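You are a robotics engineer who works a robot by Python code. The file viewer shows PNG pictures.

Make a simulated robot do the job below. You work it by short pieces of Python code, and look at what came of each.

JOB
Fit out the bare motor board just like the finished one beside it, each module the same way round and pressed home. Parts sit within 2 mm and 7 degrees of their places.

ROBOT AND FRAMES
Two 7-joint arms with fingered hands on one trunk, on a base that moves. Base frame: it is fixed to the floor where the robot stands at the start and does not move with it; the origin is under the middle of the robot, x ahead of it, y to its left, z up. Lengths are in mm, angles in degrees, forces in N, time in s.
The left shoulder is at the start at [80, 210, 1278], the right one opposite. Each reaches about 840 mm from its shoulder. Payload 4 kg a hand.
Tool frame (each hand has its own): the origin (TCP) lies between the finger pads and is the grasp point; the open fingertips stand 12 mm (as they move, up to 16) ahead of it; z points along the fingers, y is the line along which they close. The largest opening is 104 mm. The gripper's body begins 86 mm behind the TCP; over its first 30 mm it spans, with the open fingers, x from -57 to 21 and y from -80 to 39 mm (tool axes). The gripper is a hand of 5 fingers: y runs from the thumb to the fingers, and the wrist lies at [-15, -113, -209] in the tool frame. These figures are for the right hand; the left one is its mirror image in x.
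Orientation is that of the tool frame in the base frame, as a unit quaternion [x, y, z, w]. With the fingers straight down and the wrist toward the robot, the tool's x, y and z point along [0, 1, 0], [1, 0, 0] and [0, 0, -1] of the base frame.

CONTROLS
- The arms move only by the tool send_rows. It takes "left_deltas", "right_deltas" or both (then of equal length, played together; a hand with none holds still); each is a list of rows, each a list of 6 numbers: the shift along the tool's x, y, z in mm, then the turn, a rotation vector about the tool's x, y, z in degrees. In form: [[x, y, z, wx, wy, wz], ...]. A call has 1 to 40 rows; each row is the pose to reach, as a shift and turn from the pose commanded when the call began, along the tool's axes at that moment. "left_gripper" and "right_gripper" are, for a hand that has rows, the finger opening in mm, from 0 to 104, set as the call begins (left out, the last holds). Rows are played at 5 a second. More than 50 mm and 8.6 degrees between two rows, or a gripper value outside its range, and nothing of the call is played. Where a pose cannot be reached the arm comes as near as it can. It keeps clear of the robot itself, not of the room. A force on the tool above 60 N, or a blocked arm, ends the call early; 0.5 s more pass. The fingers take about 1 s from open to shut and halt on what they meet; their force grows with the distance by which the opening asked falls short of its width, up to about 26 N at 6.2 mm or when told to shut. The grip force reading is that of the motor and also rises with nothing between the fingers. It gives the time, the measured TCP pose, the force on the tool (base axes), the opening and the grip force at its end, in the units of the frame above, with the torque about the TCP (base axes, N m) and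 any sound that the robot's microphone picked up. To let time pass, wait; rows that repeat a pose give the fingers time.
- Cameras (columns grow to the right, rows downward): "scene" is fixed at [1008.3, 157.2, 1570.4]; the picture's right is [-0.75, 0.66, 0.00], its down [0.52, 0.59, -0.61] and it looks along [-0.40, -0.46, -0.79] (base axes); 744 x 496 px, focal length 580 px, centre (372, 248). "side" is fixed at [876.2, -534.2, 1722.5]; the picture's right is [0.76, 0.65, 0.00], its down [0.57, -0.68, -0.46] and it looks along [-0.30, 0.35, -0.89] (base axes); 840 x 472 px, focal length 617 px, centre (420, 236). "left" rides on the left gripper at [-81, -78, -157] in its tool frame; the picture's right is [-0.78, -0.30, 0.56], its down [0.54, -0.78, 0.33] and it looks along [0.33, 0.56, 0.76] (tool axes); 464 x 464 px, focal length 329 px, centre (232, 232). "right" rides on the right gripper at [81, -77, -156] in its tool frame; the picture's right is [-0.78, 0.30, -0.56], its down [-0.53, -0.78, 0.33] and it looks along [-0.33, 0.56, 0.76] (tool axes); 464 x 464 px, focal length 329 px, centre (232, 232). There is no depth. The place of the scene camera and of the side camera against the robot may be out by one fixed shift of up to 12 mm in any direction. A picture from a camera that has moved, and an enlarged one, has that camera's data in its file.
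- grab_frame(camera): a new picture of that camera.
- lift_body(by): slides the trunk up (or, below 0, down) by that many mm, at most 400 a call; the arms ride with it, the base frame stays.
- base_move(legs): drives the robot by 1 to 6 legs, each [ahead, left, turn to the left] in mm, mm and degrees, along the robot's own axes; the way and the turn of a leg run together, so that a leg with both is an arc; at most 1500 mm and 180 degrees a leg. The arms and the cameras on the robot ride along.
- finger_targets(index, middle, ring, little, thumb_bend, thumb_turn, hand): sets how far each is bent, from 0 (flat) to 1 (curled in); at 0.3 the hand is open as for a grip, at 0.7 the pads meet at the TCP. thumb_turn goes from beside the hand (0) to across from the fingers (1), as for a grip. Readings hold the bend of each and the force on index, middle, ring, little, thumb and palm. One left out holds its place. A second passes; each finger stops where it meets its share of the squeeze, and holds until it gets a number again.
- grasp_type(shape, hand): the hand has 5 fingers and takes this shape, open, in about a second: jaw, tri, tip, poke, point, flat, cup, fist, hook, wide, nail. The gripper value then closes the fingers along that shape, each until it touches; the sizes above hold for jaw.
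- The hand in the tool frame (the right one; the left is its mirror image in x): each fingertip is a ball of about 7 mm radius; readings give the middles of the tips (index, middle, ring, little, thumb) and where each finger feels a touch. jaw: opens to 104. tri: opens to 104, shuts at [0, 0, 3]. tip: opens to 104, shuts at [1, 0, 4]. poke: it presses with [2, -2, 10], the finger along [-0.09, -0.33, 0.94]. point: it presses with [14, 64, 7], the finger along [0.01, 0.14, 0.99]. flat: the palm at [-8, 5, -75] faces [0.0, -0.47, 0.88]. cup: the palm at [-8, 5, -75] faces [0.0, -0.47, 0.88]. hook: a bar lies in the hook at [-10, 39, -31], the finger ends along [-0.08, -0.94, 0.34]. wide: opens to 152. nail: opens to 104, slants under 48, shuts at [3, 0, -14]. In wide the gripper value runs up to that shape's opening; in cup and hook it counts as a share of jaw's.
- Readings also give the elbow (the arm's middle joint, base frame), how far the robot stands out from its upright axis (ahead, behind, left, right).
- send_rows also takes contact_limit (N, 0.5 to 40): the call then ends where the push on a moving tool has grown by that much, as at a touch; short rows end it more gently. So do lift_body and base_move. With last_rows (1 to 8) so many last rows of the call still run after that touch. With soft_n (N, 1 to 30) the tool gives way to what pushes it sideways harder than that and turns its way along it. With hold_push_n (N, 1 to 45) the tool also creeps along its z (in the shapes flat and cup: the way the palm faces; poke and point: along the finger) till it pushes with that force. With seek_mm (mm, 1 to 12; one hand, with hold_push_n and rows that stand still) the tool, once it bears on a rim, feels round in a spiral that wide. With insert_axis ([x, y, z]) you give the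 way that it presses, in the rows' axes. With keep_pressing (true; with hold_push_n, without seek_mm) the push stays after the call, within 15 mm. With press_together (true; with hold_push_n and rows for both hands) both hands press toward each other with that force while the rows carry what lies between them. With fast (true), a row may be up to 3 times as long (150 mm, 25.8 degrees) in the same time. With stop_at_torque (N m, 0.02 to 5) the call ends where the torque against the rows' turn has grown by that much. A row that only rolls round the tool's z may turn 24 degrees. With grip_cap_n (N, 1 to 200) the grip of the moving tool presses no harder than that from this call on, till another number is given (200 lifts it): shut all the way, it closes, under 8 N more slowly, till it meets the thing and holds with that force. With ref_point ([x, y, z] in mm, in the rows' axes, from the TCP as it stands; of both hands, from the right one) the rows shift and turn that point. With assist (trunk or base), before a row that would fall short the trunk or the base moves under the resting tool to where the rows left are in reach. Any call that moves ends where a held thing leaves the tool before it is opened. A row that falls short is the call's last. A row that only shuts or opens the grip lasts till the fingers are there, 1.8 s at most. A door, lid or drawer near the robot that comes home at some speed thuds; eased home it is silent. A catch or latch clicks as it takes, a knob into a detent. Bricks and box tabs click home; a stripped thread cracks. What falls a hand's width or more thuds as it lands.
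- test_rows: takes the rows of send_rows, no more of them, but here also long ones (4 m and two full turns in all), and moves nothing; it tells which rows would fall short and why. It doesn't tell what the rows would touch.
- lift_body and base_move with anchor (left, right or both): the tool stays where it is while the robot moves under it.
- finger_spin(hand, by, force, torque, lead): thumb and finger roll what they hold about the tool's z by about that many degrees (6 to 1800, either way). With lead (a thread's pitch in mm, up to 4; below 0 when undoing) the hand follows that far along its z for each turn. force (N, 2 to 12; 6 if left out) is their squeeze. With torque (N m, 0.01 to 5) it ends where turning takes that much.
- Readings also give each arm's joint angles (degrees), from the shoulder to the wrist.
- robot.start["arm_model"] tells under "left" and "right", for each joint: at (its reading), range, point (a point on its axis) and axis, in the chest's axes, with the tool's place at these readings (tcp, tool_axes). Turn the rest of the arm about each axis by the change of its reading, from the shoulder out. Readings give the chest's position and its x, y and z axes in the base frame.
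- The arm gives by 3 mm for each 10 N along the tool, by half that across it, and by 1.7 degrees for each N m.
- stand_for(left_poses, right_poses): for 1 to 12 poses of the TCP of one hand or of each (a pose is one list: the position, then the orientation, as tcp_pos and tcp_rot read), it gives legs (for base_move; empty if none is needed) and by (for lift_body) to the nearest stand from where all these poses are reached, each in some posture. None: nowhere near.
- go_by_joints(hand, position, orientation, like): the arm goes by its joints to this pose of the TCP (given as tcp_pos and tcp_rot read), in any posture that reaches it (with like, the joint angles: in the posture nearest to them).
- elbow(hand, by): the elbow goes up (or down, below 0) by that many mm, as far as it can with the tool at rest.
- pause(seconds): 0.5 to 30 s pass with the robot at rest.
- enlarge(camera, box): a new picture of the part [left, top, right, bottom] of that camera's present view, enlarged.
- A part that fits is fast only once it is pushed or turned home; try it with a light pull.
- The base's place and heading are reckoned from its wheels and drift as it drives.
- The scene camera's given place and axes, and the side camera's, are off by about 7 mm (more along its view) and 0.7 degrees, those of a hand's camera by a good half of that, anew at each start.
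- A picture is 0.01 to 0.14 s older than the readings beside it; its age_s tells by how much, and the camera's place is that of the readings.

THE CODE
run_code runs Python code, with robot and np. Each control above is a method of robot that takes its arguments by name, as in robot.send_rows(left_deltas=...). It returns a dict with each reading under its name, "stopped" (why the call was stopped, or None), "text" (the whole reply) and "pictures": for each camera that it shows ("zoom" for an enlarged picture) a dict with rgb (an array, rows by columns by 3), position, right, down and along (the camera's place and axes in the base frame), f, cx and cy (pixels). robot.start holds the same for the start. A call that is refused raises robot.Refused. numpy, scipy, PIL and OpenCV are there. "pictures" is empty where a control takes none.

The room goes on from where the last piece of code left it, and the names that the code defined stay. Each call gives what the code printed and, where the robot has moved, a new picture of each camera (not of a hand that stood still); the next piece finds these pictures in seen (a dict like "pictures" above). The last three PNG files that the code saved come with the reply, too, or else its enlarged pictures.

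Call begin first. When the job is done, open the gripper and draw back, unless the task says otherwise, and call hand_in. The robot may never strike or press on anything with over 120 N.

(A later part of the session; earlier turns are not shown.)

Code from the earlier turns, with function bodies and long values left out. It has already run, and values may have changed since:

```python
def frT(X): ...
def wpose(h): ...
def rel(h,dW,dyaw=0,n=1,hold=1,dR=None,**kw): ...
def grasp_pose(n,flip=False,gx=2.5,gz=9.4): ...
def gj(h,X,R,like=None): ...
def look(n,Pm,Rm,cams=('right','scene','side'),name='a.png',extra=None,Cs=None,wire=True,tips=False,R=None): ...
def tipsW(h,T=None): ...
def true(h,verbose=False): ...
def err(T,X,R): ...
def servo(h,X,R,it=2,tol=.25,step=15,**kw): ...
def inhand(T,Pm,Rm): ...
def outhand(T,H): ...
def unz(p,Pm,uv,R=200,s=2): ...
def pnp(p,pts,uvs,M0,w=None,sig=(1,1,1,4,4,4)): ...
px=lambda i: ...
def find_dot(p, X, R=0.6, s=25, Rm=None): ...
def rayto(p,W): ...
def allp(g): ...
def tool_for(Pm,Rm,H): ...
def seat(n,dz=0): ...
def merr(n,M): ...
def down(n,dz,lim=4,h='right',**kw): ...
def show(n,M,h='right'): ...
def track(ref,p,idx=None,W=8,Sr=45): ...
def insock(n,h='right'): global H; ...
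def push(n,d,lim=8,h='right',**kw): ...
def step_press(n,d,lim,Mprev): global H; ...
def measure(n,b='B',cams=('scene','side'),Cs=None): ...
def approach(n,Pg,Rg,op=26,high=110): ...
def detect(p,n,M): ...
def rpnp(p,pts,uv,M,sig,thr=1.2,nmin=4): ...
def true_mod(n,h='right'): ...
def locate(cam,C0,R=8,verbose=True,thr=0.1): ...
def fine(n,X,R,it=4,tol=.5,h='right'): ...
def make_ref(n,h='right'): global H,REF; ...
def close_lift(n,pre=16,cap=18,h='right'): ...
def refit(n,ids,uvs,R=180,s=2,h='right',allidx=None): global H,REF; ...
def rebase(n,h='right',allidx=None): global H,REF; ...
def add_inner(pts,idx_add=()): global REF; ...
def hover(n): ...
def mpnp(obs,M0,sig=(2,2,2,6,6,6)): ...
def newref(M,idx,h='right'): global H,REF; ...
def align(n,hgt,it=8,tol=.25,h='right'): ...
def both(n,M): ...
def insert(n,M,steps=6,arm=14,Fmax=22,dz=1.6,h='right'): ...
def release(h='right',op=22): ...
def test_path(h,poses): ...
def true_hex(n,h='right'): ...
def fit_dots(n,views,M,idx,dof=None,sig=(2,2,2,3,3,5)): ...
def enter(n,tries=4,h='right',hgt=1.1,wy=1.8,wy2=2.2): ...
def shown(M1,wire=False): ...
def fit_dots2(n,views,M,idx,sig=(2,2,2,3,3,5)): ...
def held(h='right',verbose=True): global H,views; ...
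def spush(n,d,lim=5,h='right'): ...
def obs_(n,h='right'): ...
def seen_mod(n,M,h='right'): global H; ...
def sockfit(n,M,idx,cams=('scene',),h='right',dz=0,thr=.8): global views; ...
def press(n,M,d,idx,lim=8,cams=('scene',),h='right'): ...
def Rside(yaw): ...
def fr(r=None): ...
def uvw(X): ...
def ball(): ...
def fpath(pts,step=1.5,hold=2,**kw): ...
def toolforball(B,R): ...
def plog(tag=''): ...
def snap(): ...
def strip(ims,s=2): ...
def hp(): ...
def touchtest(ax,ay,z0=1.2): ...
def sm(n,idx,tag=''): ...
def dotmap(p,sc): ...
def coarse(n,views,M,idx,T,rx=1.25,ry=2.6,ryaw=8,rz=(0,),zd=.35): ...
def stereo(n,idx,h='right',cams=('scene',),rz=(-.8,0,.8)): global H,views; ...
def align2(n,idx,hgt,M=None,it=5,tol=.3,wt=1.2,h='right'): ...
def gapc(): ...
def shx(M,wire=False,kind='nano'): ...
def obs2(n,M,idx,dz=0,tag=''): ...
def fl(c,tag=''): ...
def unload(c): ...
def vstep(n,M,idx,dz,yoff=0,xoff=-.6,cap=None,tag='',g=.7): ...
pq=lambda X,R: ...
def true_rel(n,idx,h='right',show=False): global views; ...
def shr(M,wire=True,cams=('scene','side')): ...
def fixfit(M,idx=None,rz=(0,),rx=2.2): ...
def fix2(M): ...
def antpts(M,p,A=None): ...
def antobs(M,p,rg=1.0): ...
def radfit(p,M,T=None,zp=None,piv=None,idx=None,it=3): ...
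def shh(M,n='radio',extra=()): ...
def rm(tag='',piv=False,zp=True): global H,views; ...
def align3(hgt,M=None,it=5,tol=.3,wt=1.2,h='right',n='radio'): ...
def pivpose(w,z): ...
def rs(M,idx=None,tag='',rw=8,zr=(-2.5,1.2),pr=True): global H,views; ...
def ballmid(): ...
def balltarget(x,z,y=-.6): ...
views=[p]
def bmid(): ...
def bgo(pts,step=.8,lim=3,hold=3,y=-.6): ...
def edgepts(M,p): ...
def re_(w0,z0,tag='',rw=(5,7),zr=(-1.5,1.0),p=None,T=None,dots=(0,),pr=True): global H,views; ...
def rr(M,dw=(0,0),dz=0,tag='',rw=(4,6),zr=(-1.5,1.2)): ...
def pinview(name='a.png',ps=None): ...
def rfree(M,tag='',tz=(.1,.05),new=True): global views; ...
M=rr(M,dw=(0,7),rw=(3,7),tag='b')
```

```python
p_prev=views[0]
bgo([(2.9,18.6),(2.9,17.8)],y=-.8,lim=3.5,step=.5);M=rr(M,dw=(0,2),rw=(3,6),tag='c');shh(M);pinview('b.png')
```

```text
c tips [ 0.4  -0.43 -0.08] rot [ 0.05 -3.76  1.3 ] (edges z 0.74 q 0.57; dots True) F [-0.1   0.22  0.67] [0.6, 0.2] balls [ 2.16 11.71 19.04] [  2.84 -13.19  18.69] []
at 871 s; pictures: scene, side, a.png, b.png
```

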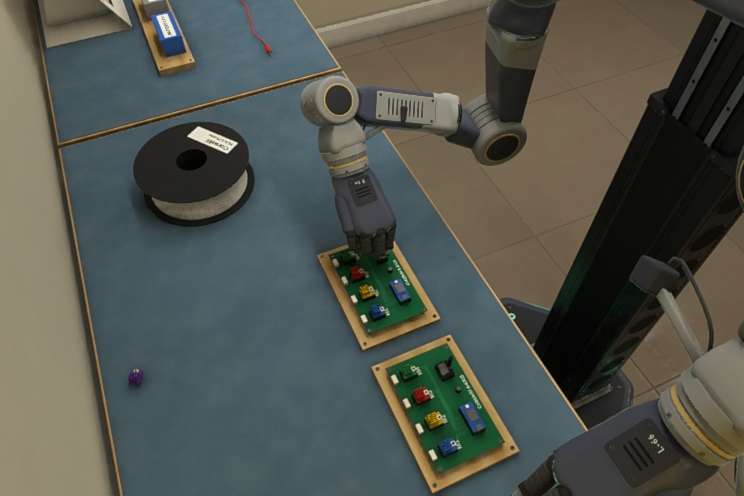

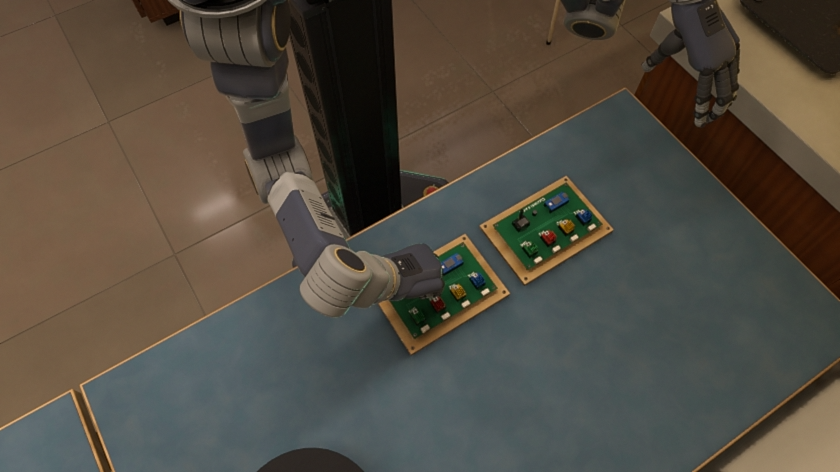

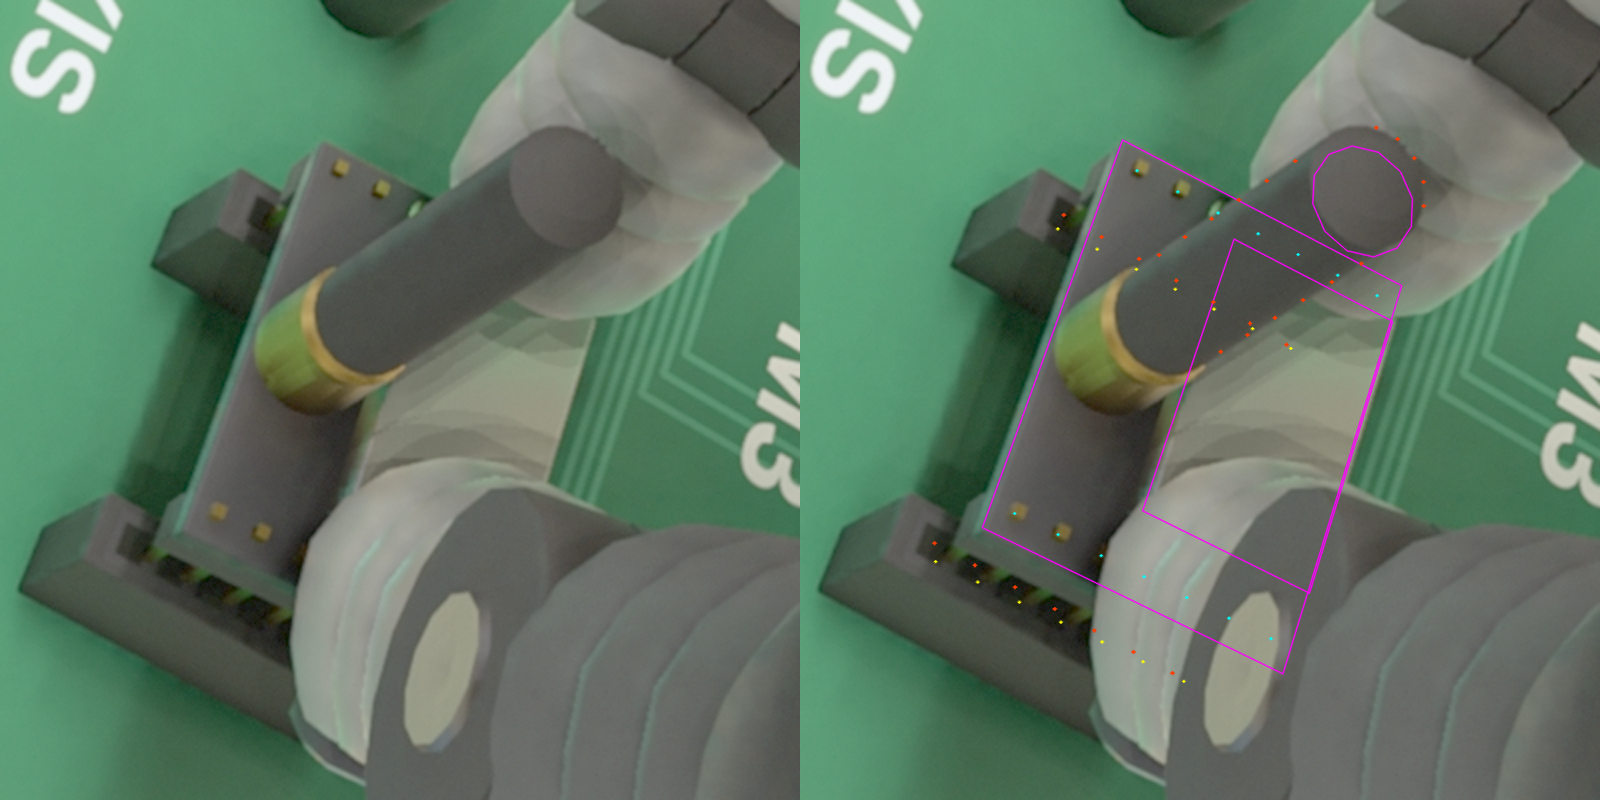

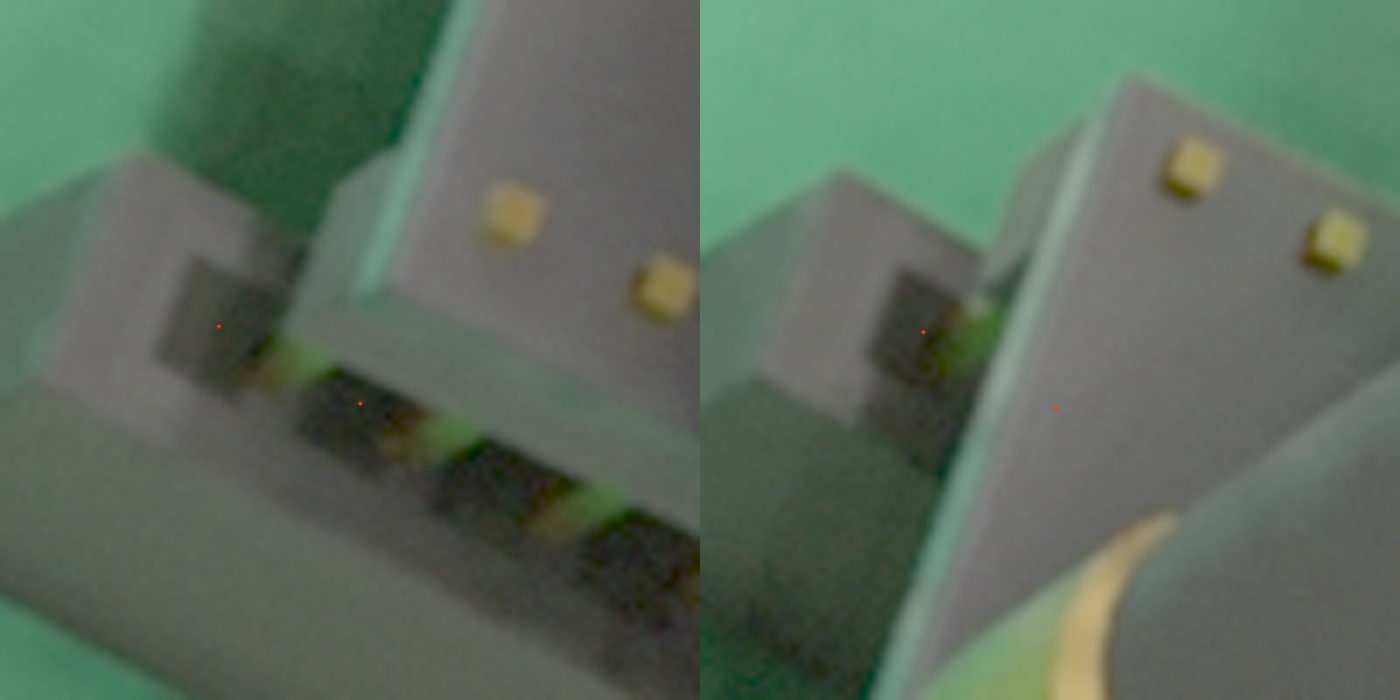

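```python
rel('right',[0,0,-1.5],dyaw=-1.5,n=3,hold=3);M=rr(M,dw=(0,1),rw=(3,6),tag='d');shh(M);pinview('b.png')
```

```text
d tips [ 0.5  -0.28 -0.44] rot [-0.55 -0.56  1.66] (edges z 0.52 q 0.54; dots True) F [0.4  0.43 2.79] [1.8, 1.3] balls [ 2.69 11.88 17.61] [  4.2  -13.5   17.86] []
at 872 s; pictures: scene, side, a.png, b.png
```

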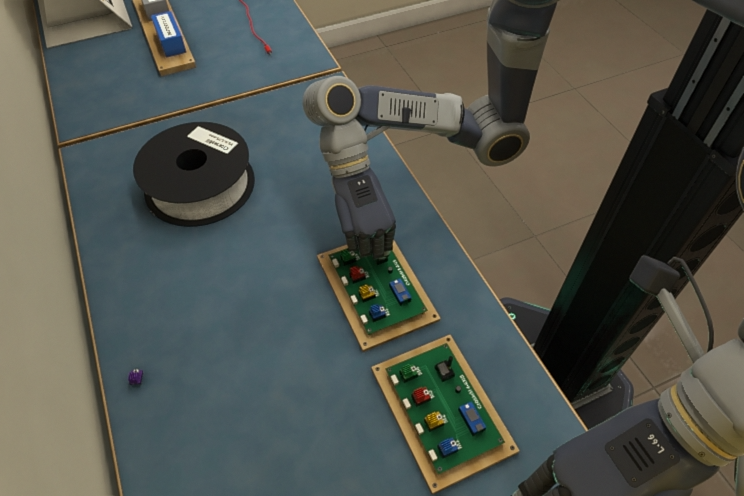

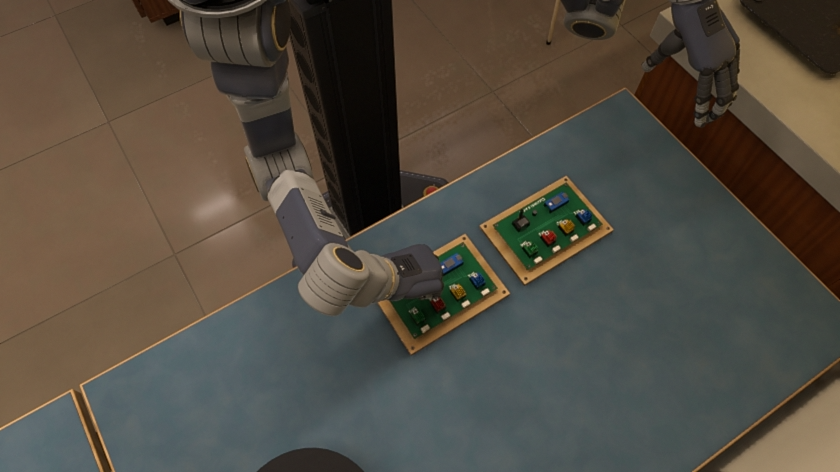

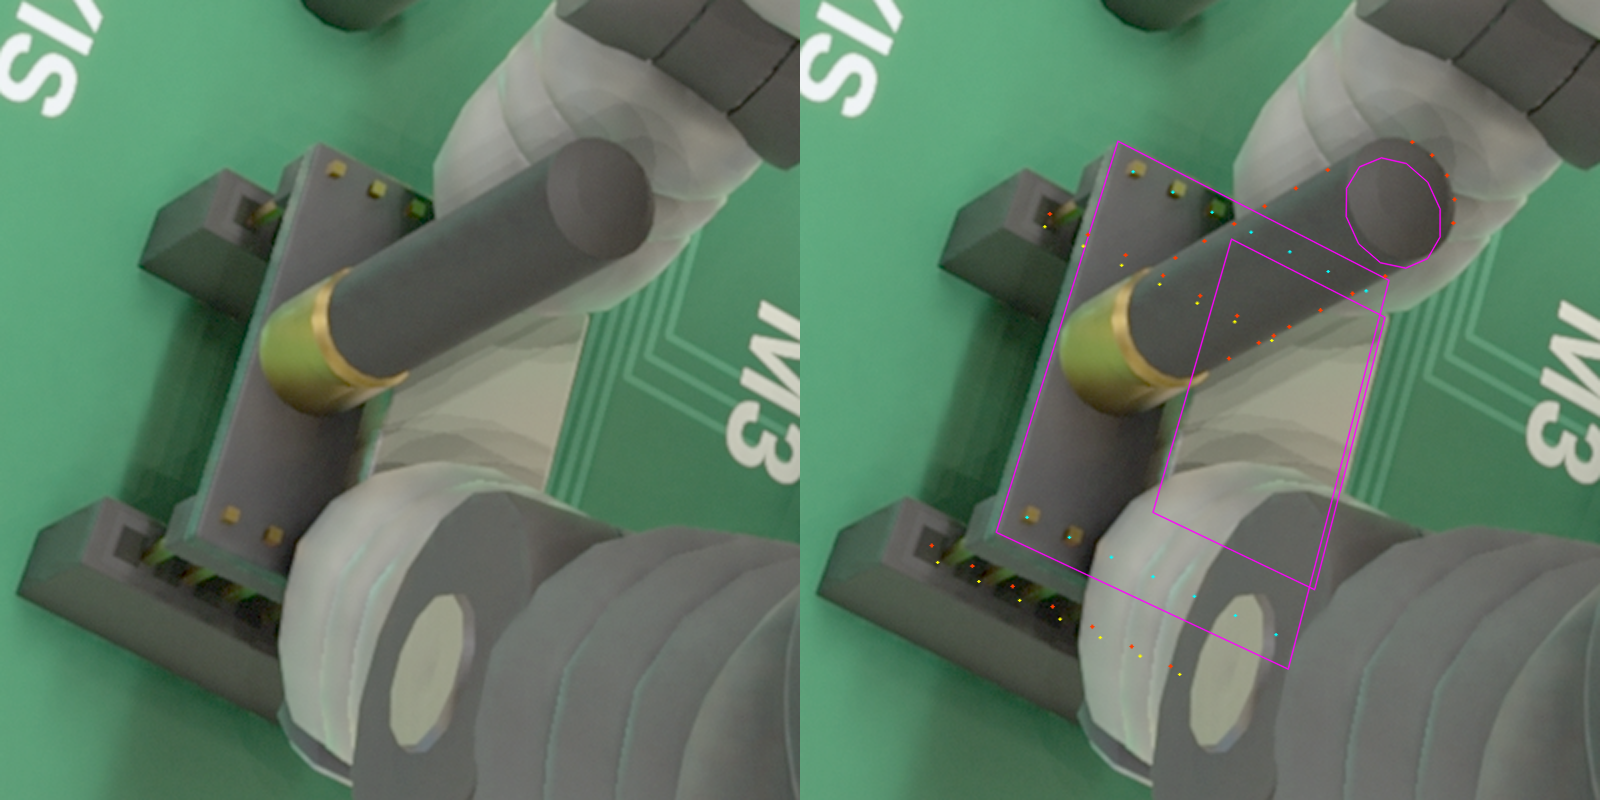

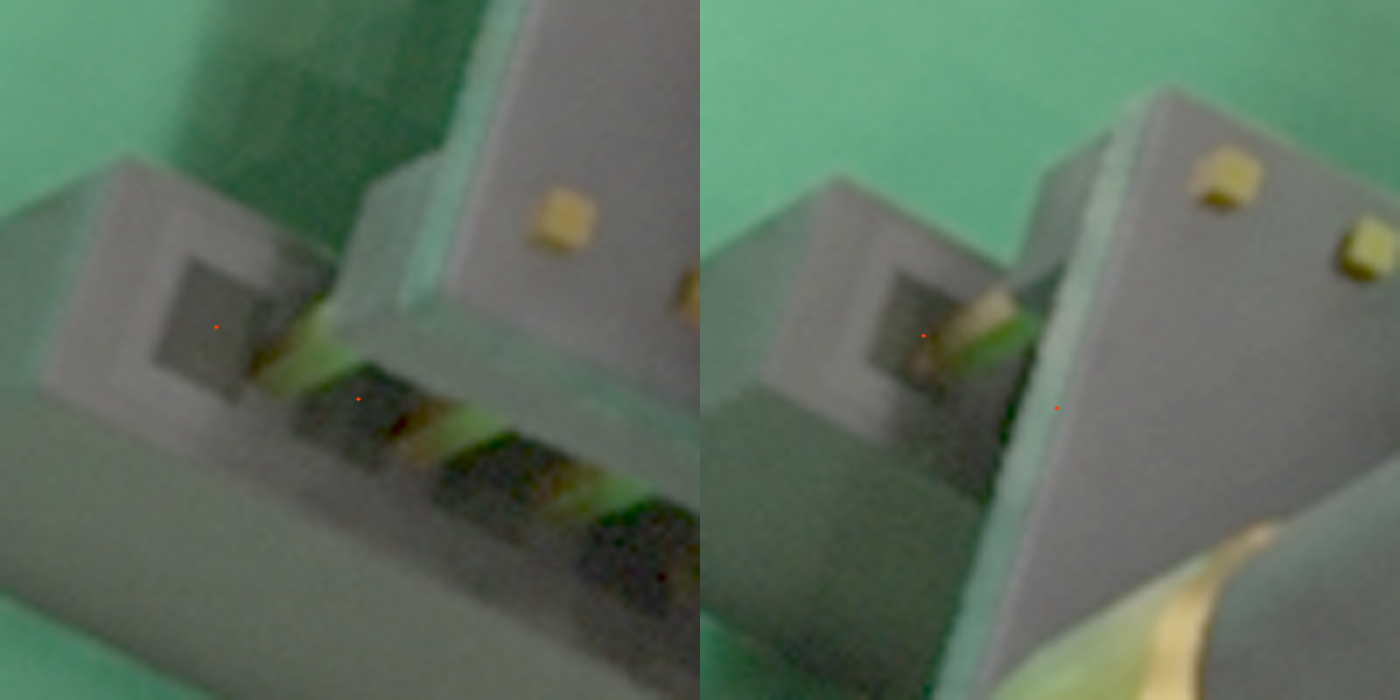

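```python
rel('right',frT([-.8,.2,0]),dyaw=-4,n=4,hold=3);M=rr(M,dw=(0,-1),rw=(3,6),tag='e');shh(M);pinview('b.png');fr()
```

```text
e tips [ 0.54 -0.22 -0.72] rot [-0.4  -0.47  1.42] (edges z 0.01 q 0.60; dots True) F [0.38 0.38 2.76] [2.3, 1.4] balls [ 2.78 10.52 15.76] [  3.04 -13.68  17.52] []
[0.64, 0.93, 0.95, 0.96, 0.67, 1.0] [2.3, 0.1, 0.0, 0.1, 1.4, 0.0] [[1.0, 10.7, 5.0], [-1.5, -13.3, 2.4]] [0.48, 0.25, 2.76] [[-0.4, 8.8, 7.8], None, None, None, [-0.6, -8.2, 7.9]] []
at 874 s; pictures: scene, right, side, a.png, b.png
```

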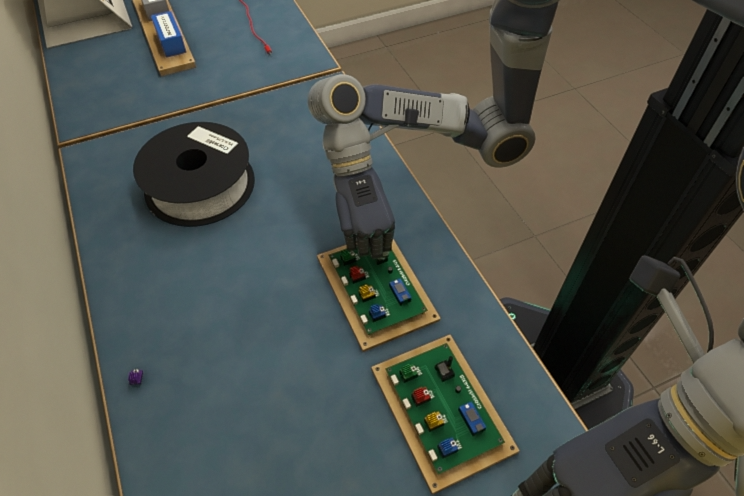

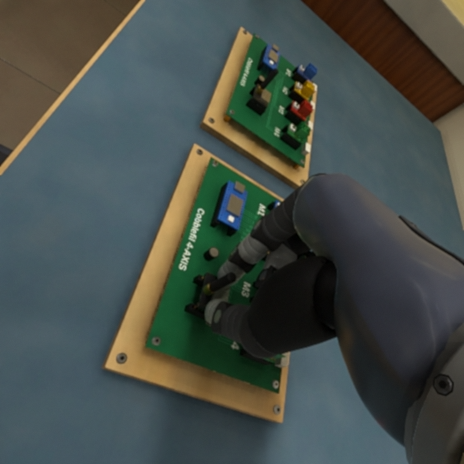

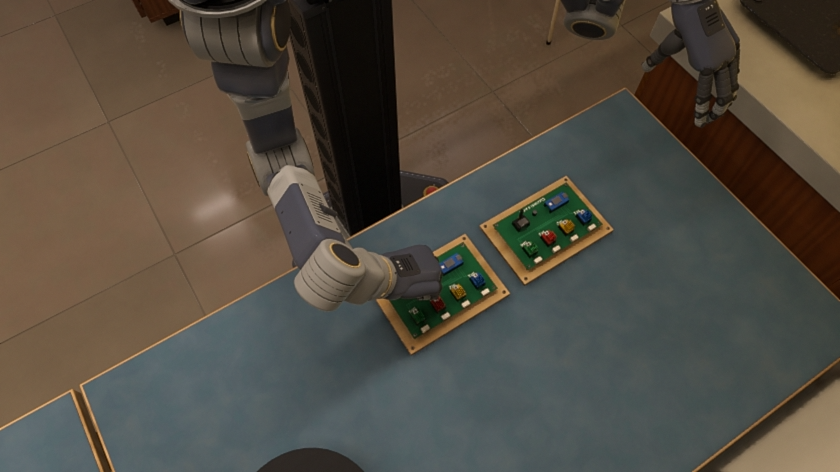

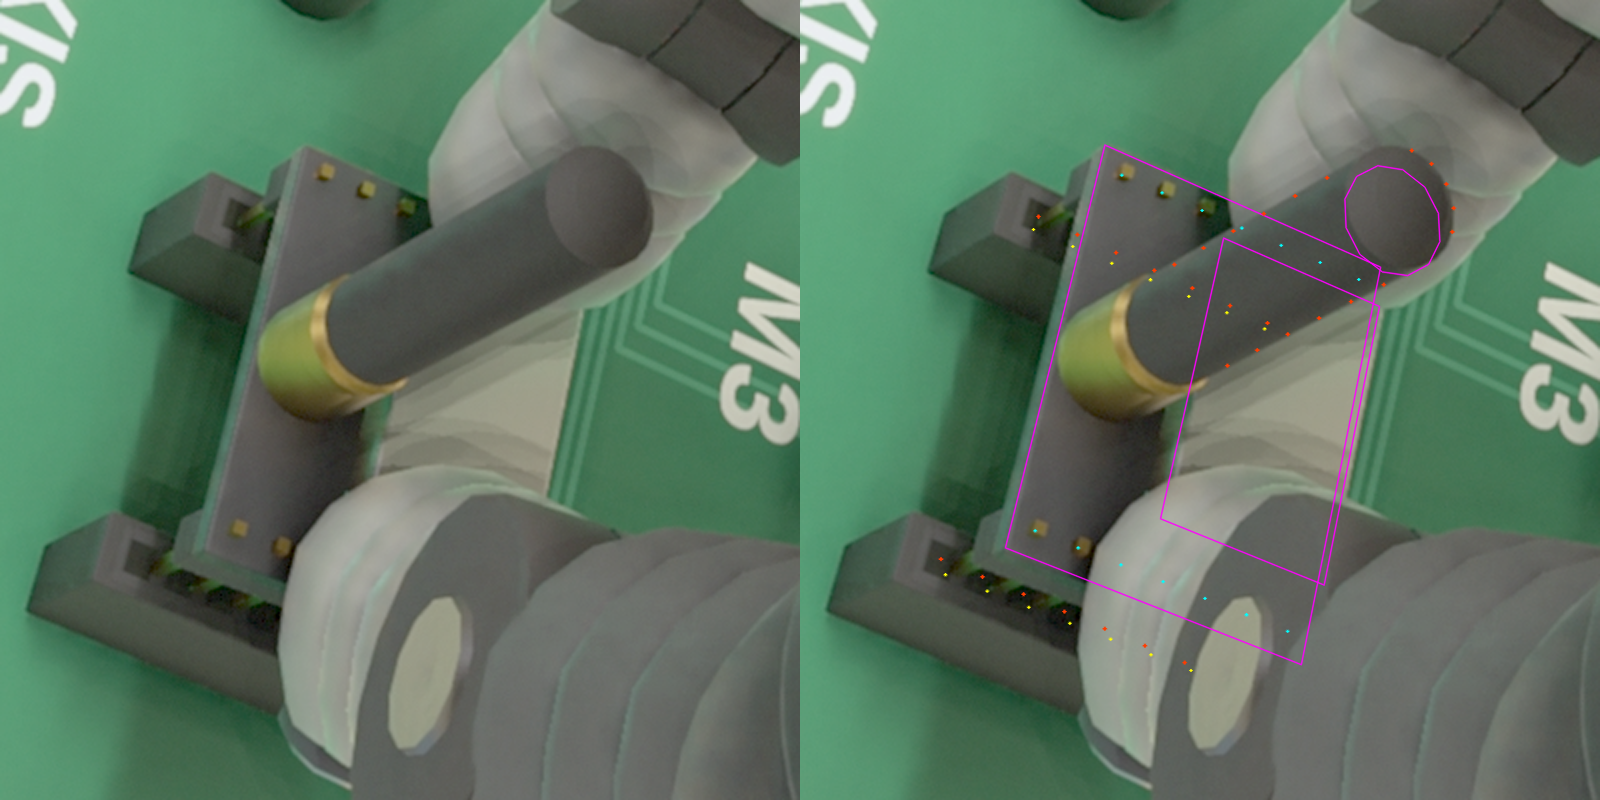

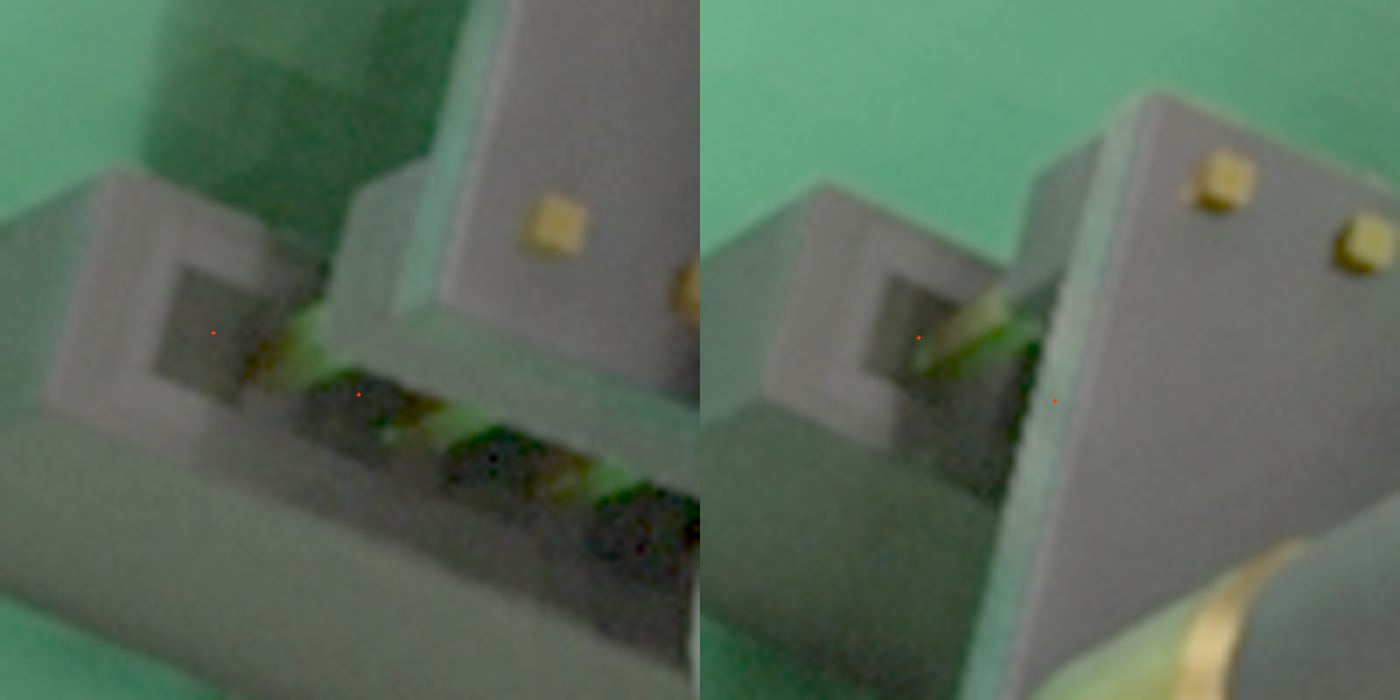

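```python
rel('right',frT([-1.1,.2,0]),dyaw=-1,n=3,hold=3);M=rr(M,dw=(0,-2),rw=(3,6),tag='f');shh(M);pinview('b.png');fr()
```

```text
f tips [ 0.45 -0.25 -0.5 ] rot [-0.23 -5.76  1.41] (edges z -0.01 q 0.57; dots True) F [ 0.58 -0.15  3.25] [2.0, 1.4] balls [ 1.87 12.46 17.72] [  1.42 -13.37  17.64] []
[0.64, 0.93, 0.95, 0.96, 0.67, 1.0] [2.0, 0.0, 0.0, 0.0, 1.4, 0.0] [[1.0, 12.4, 3.2], [-1.5, -13.3, 2.4]] [0.51, -0.32, 3.25] [[-1.0, 9.4, 7.8], None, None, None, [-1.1, -8.8, 7.5]] []
at 875 s; pictures: scene, side, a.png, b.png
```

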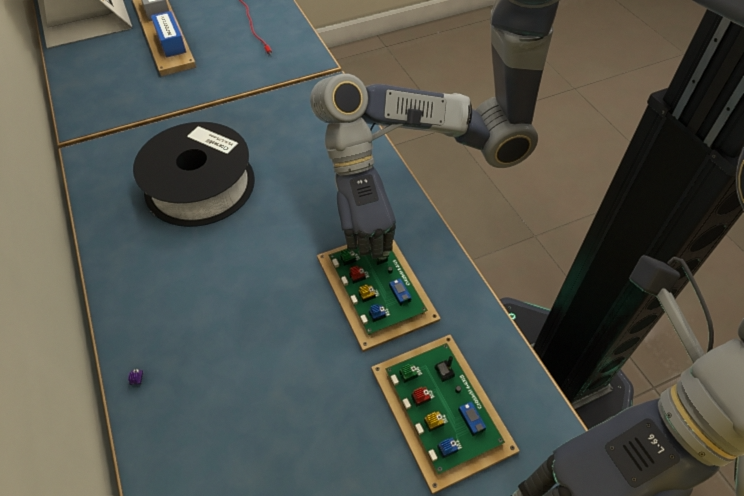

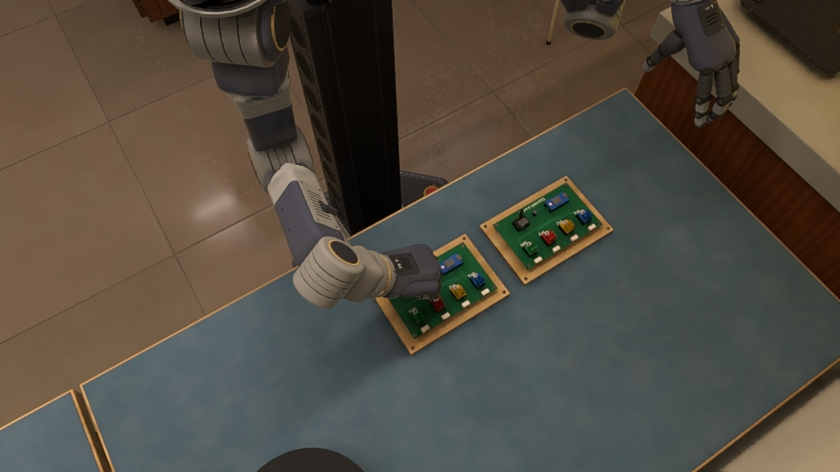

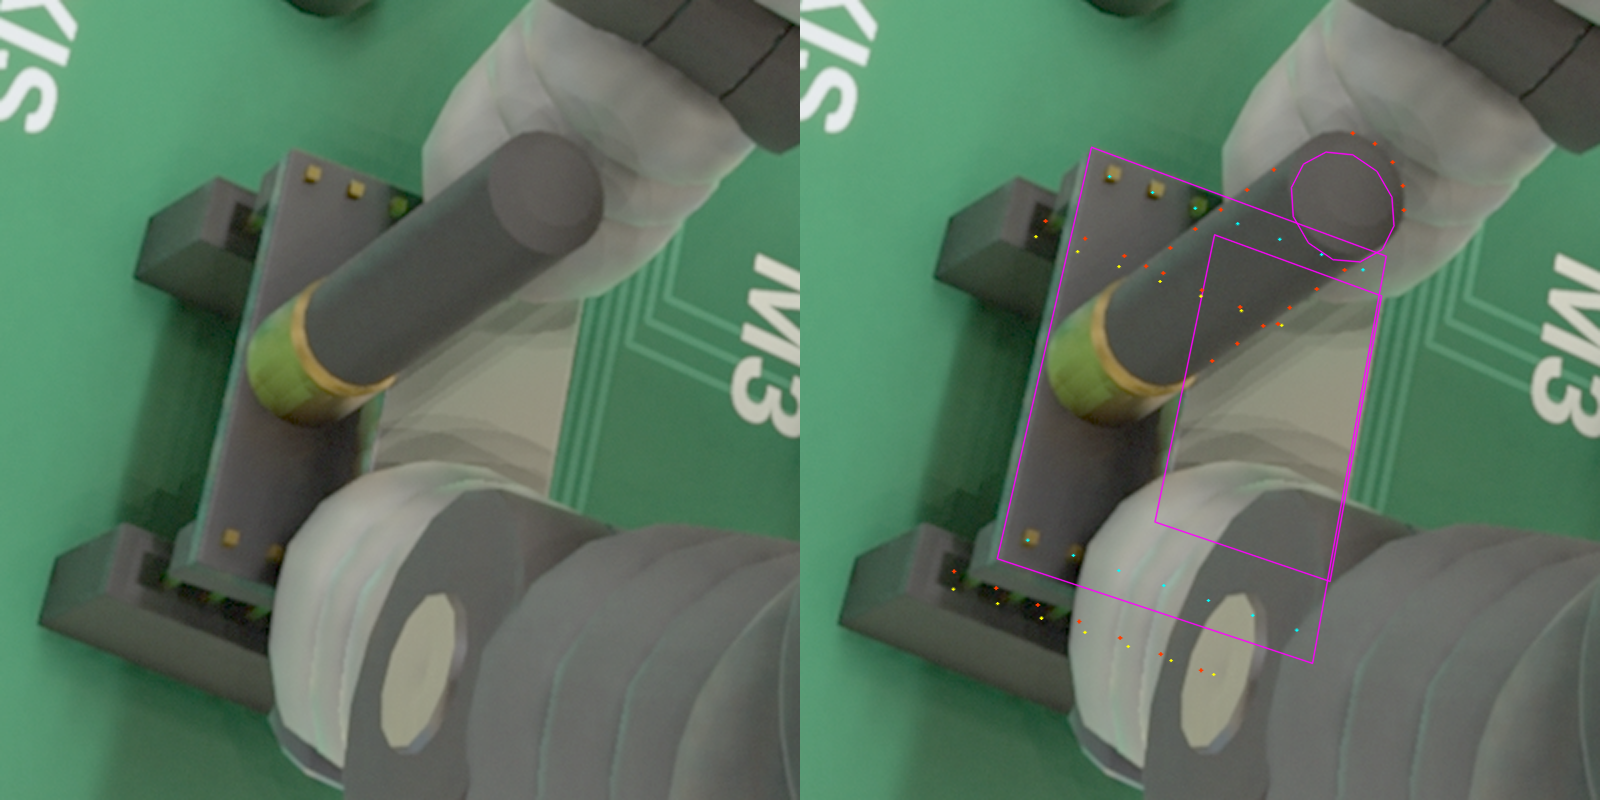

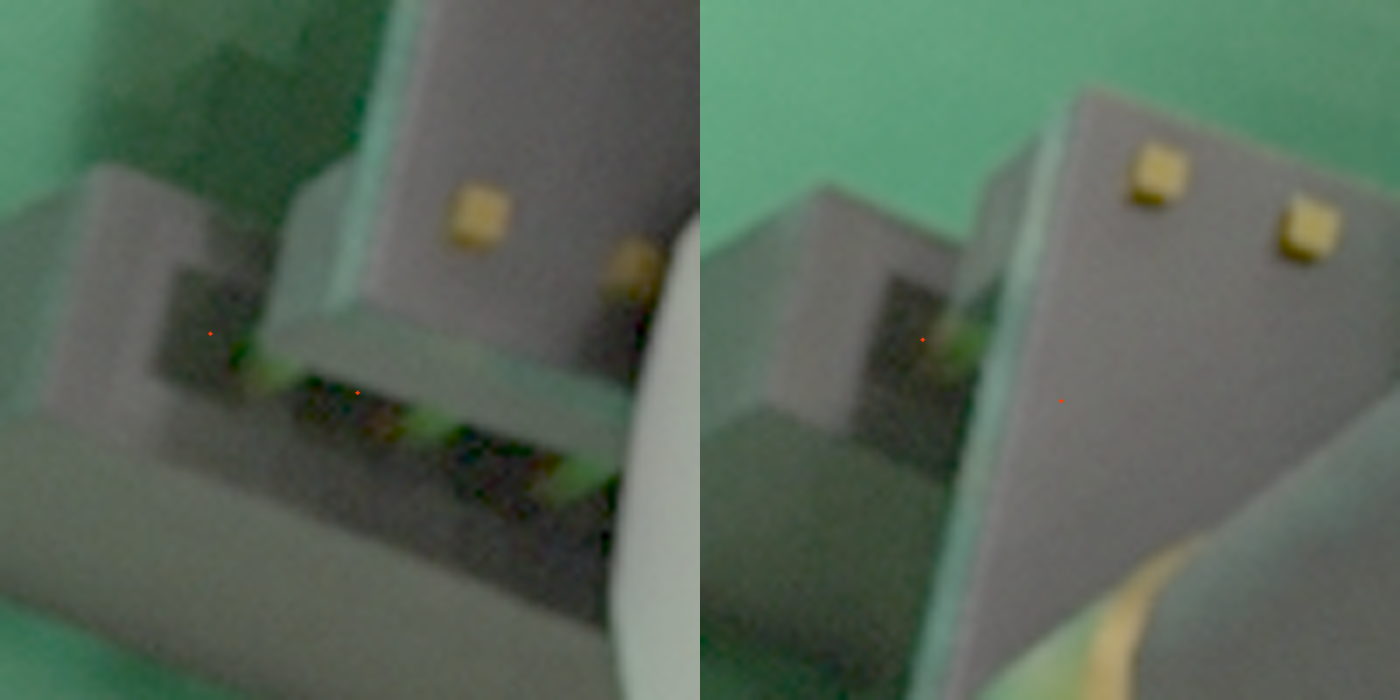

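```python
rel('right',frT([.7,0,-1.8]),n=4,hold=3);M=rr(M,dw=(0,3),dz=-.5,rw=(3,6),tag='g');shh(M);pinview('b.png');fr()
```

```text
g tips [ 0.44 -0.18 -1.14] rot [-0.87 -1.06  0.95] (edges z -0.19 q 0.60; dots True) F [ 0.34 -0.11  5.61] [3.1, 3.1] balls [ 2.71 12.68 16.72] [  1.62 -14.17  16.23] []
[0.64, 0.93, 0.95, 0.96, 0.67, 1.0] [3.1, 0.0, 0.0, 0.0, 3.1, 0.0] [[1.0, 12.4, 3.2], [-1.0, -14.4, 2.8]] [0.29, -0.21, 5.61] [[-0.3, 9.2, 8.2], None, None, None, [-0.9, -9.3, 8.8]] []
at 876 s; pictures: scene, side, a.png, b.png
```

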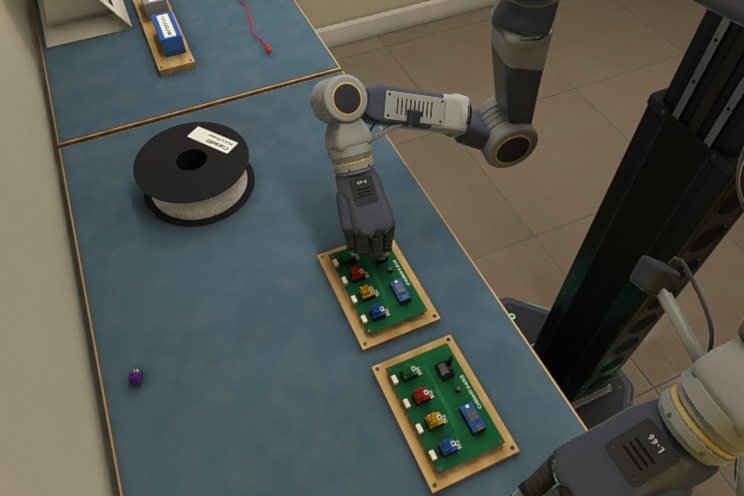

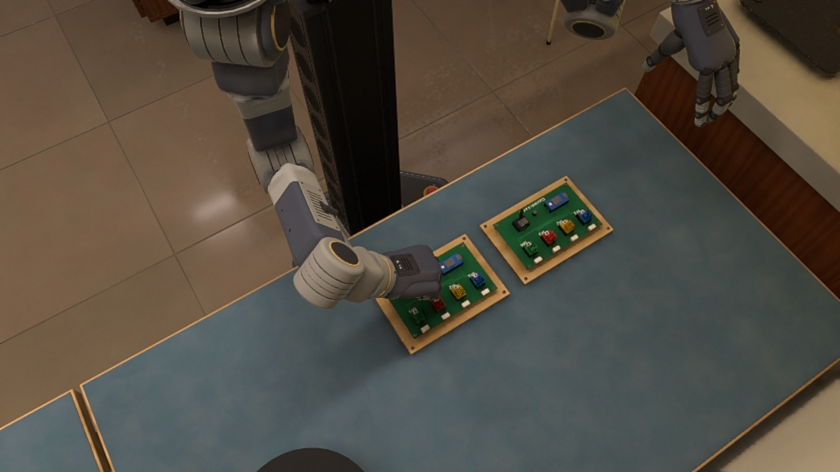

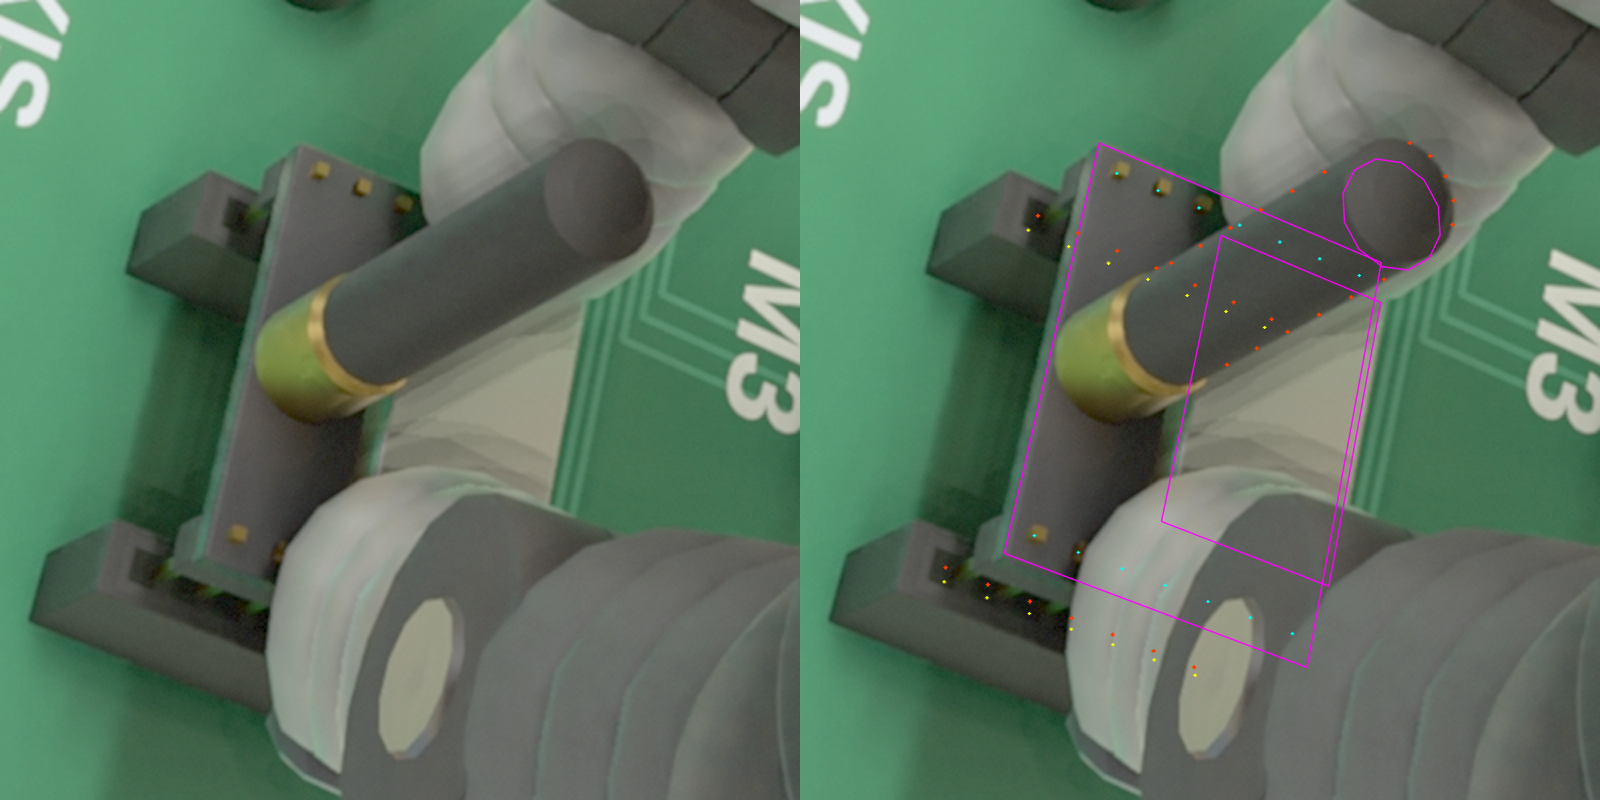

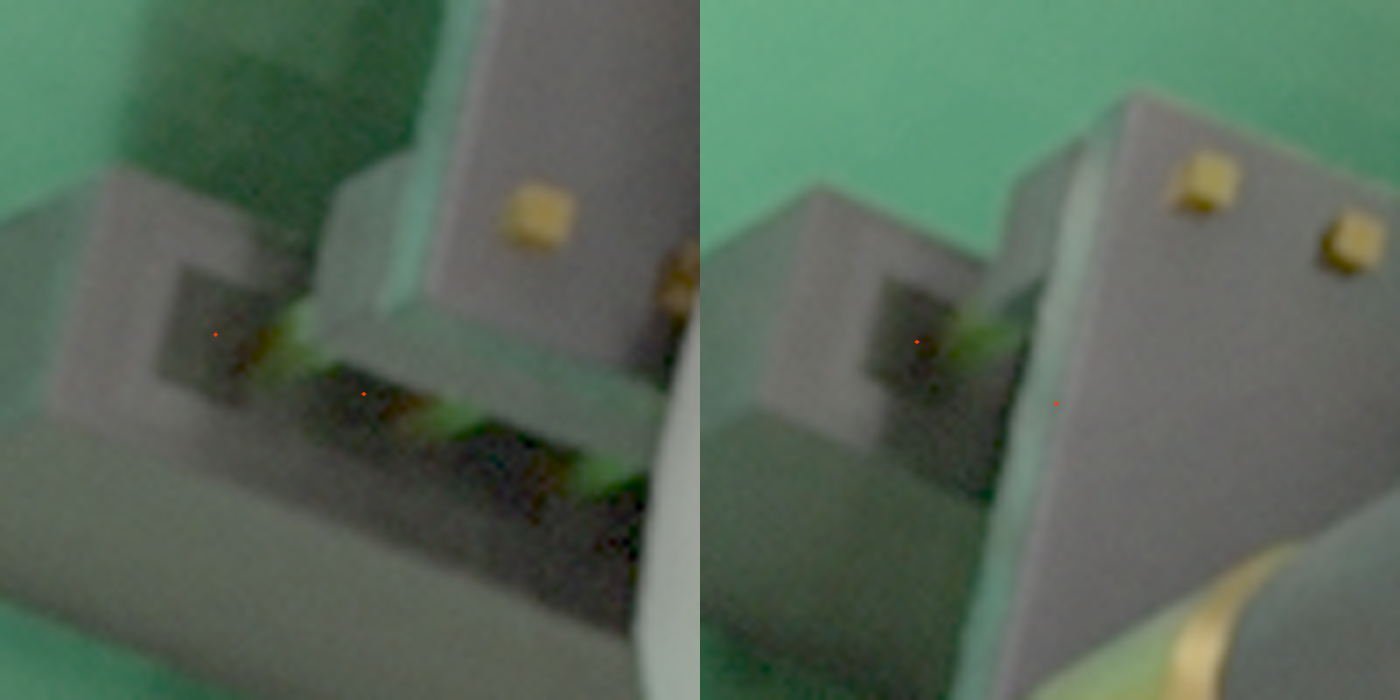

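```python
rel('right',frT([.2,0,-2]),n=4,hold=3);M=rr(M,dw=(0,0),dz=-.7,rw=(3,6),tag='h');shh(M);pinview('b.png');fr()
```

```text
h tips [ 0.26 -0.35 -1.14] rot [-1.62 -2.53  0.91] (edges z -0.48 q 0.64; dots True) F [ 0.09 -0.16  7.26] [3.7, 4.2] balls [ 2.38 12.73 16.05] [  1.31 -14.12  15.56] []
[0.64, 0.93, 0.95, 0.96, 0.66, 1.0] [3.7, 0.1, 0.0, 0.1, 4.2, 0.1] [[1.0, 12.4, 3.2], [-1.0, -14.4, 2.8]] [0.04, -0.18, 7.26] [[0.0, 8.7, 7.8], None, None, None, [-0.3, -9.8, 7.5]] []
at 878 s; pictures: scene, side, a.png, b.png
```

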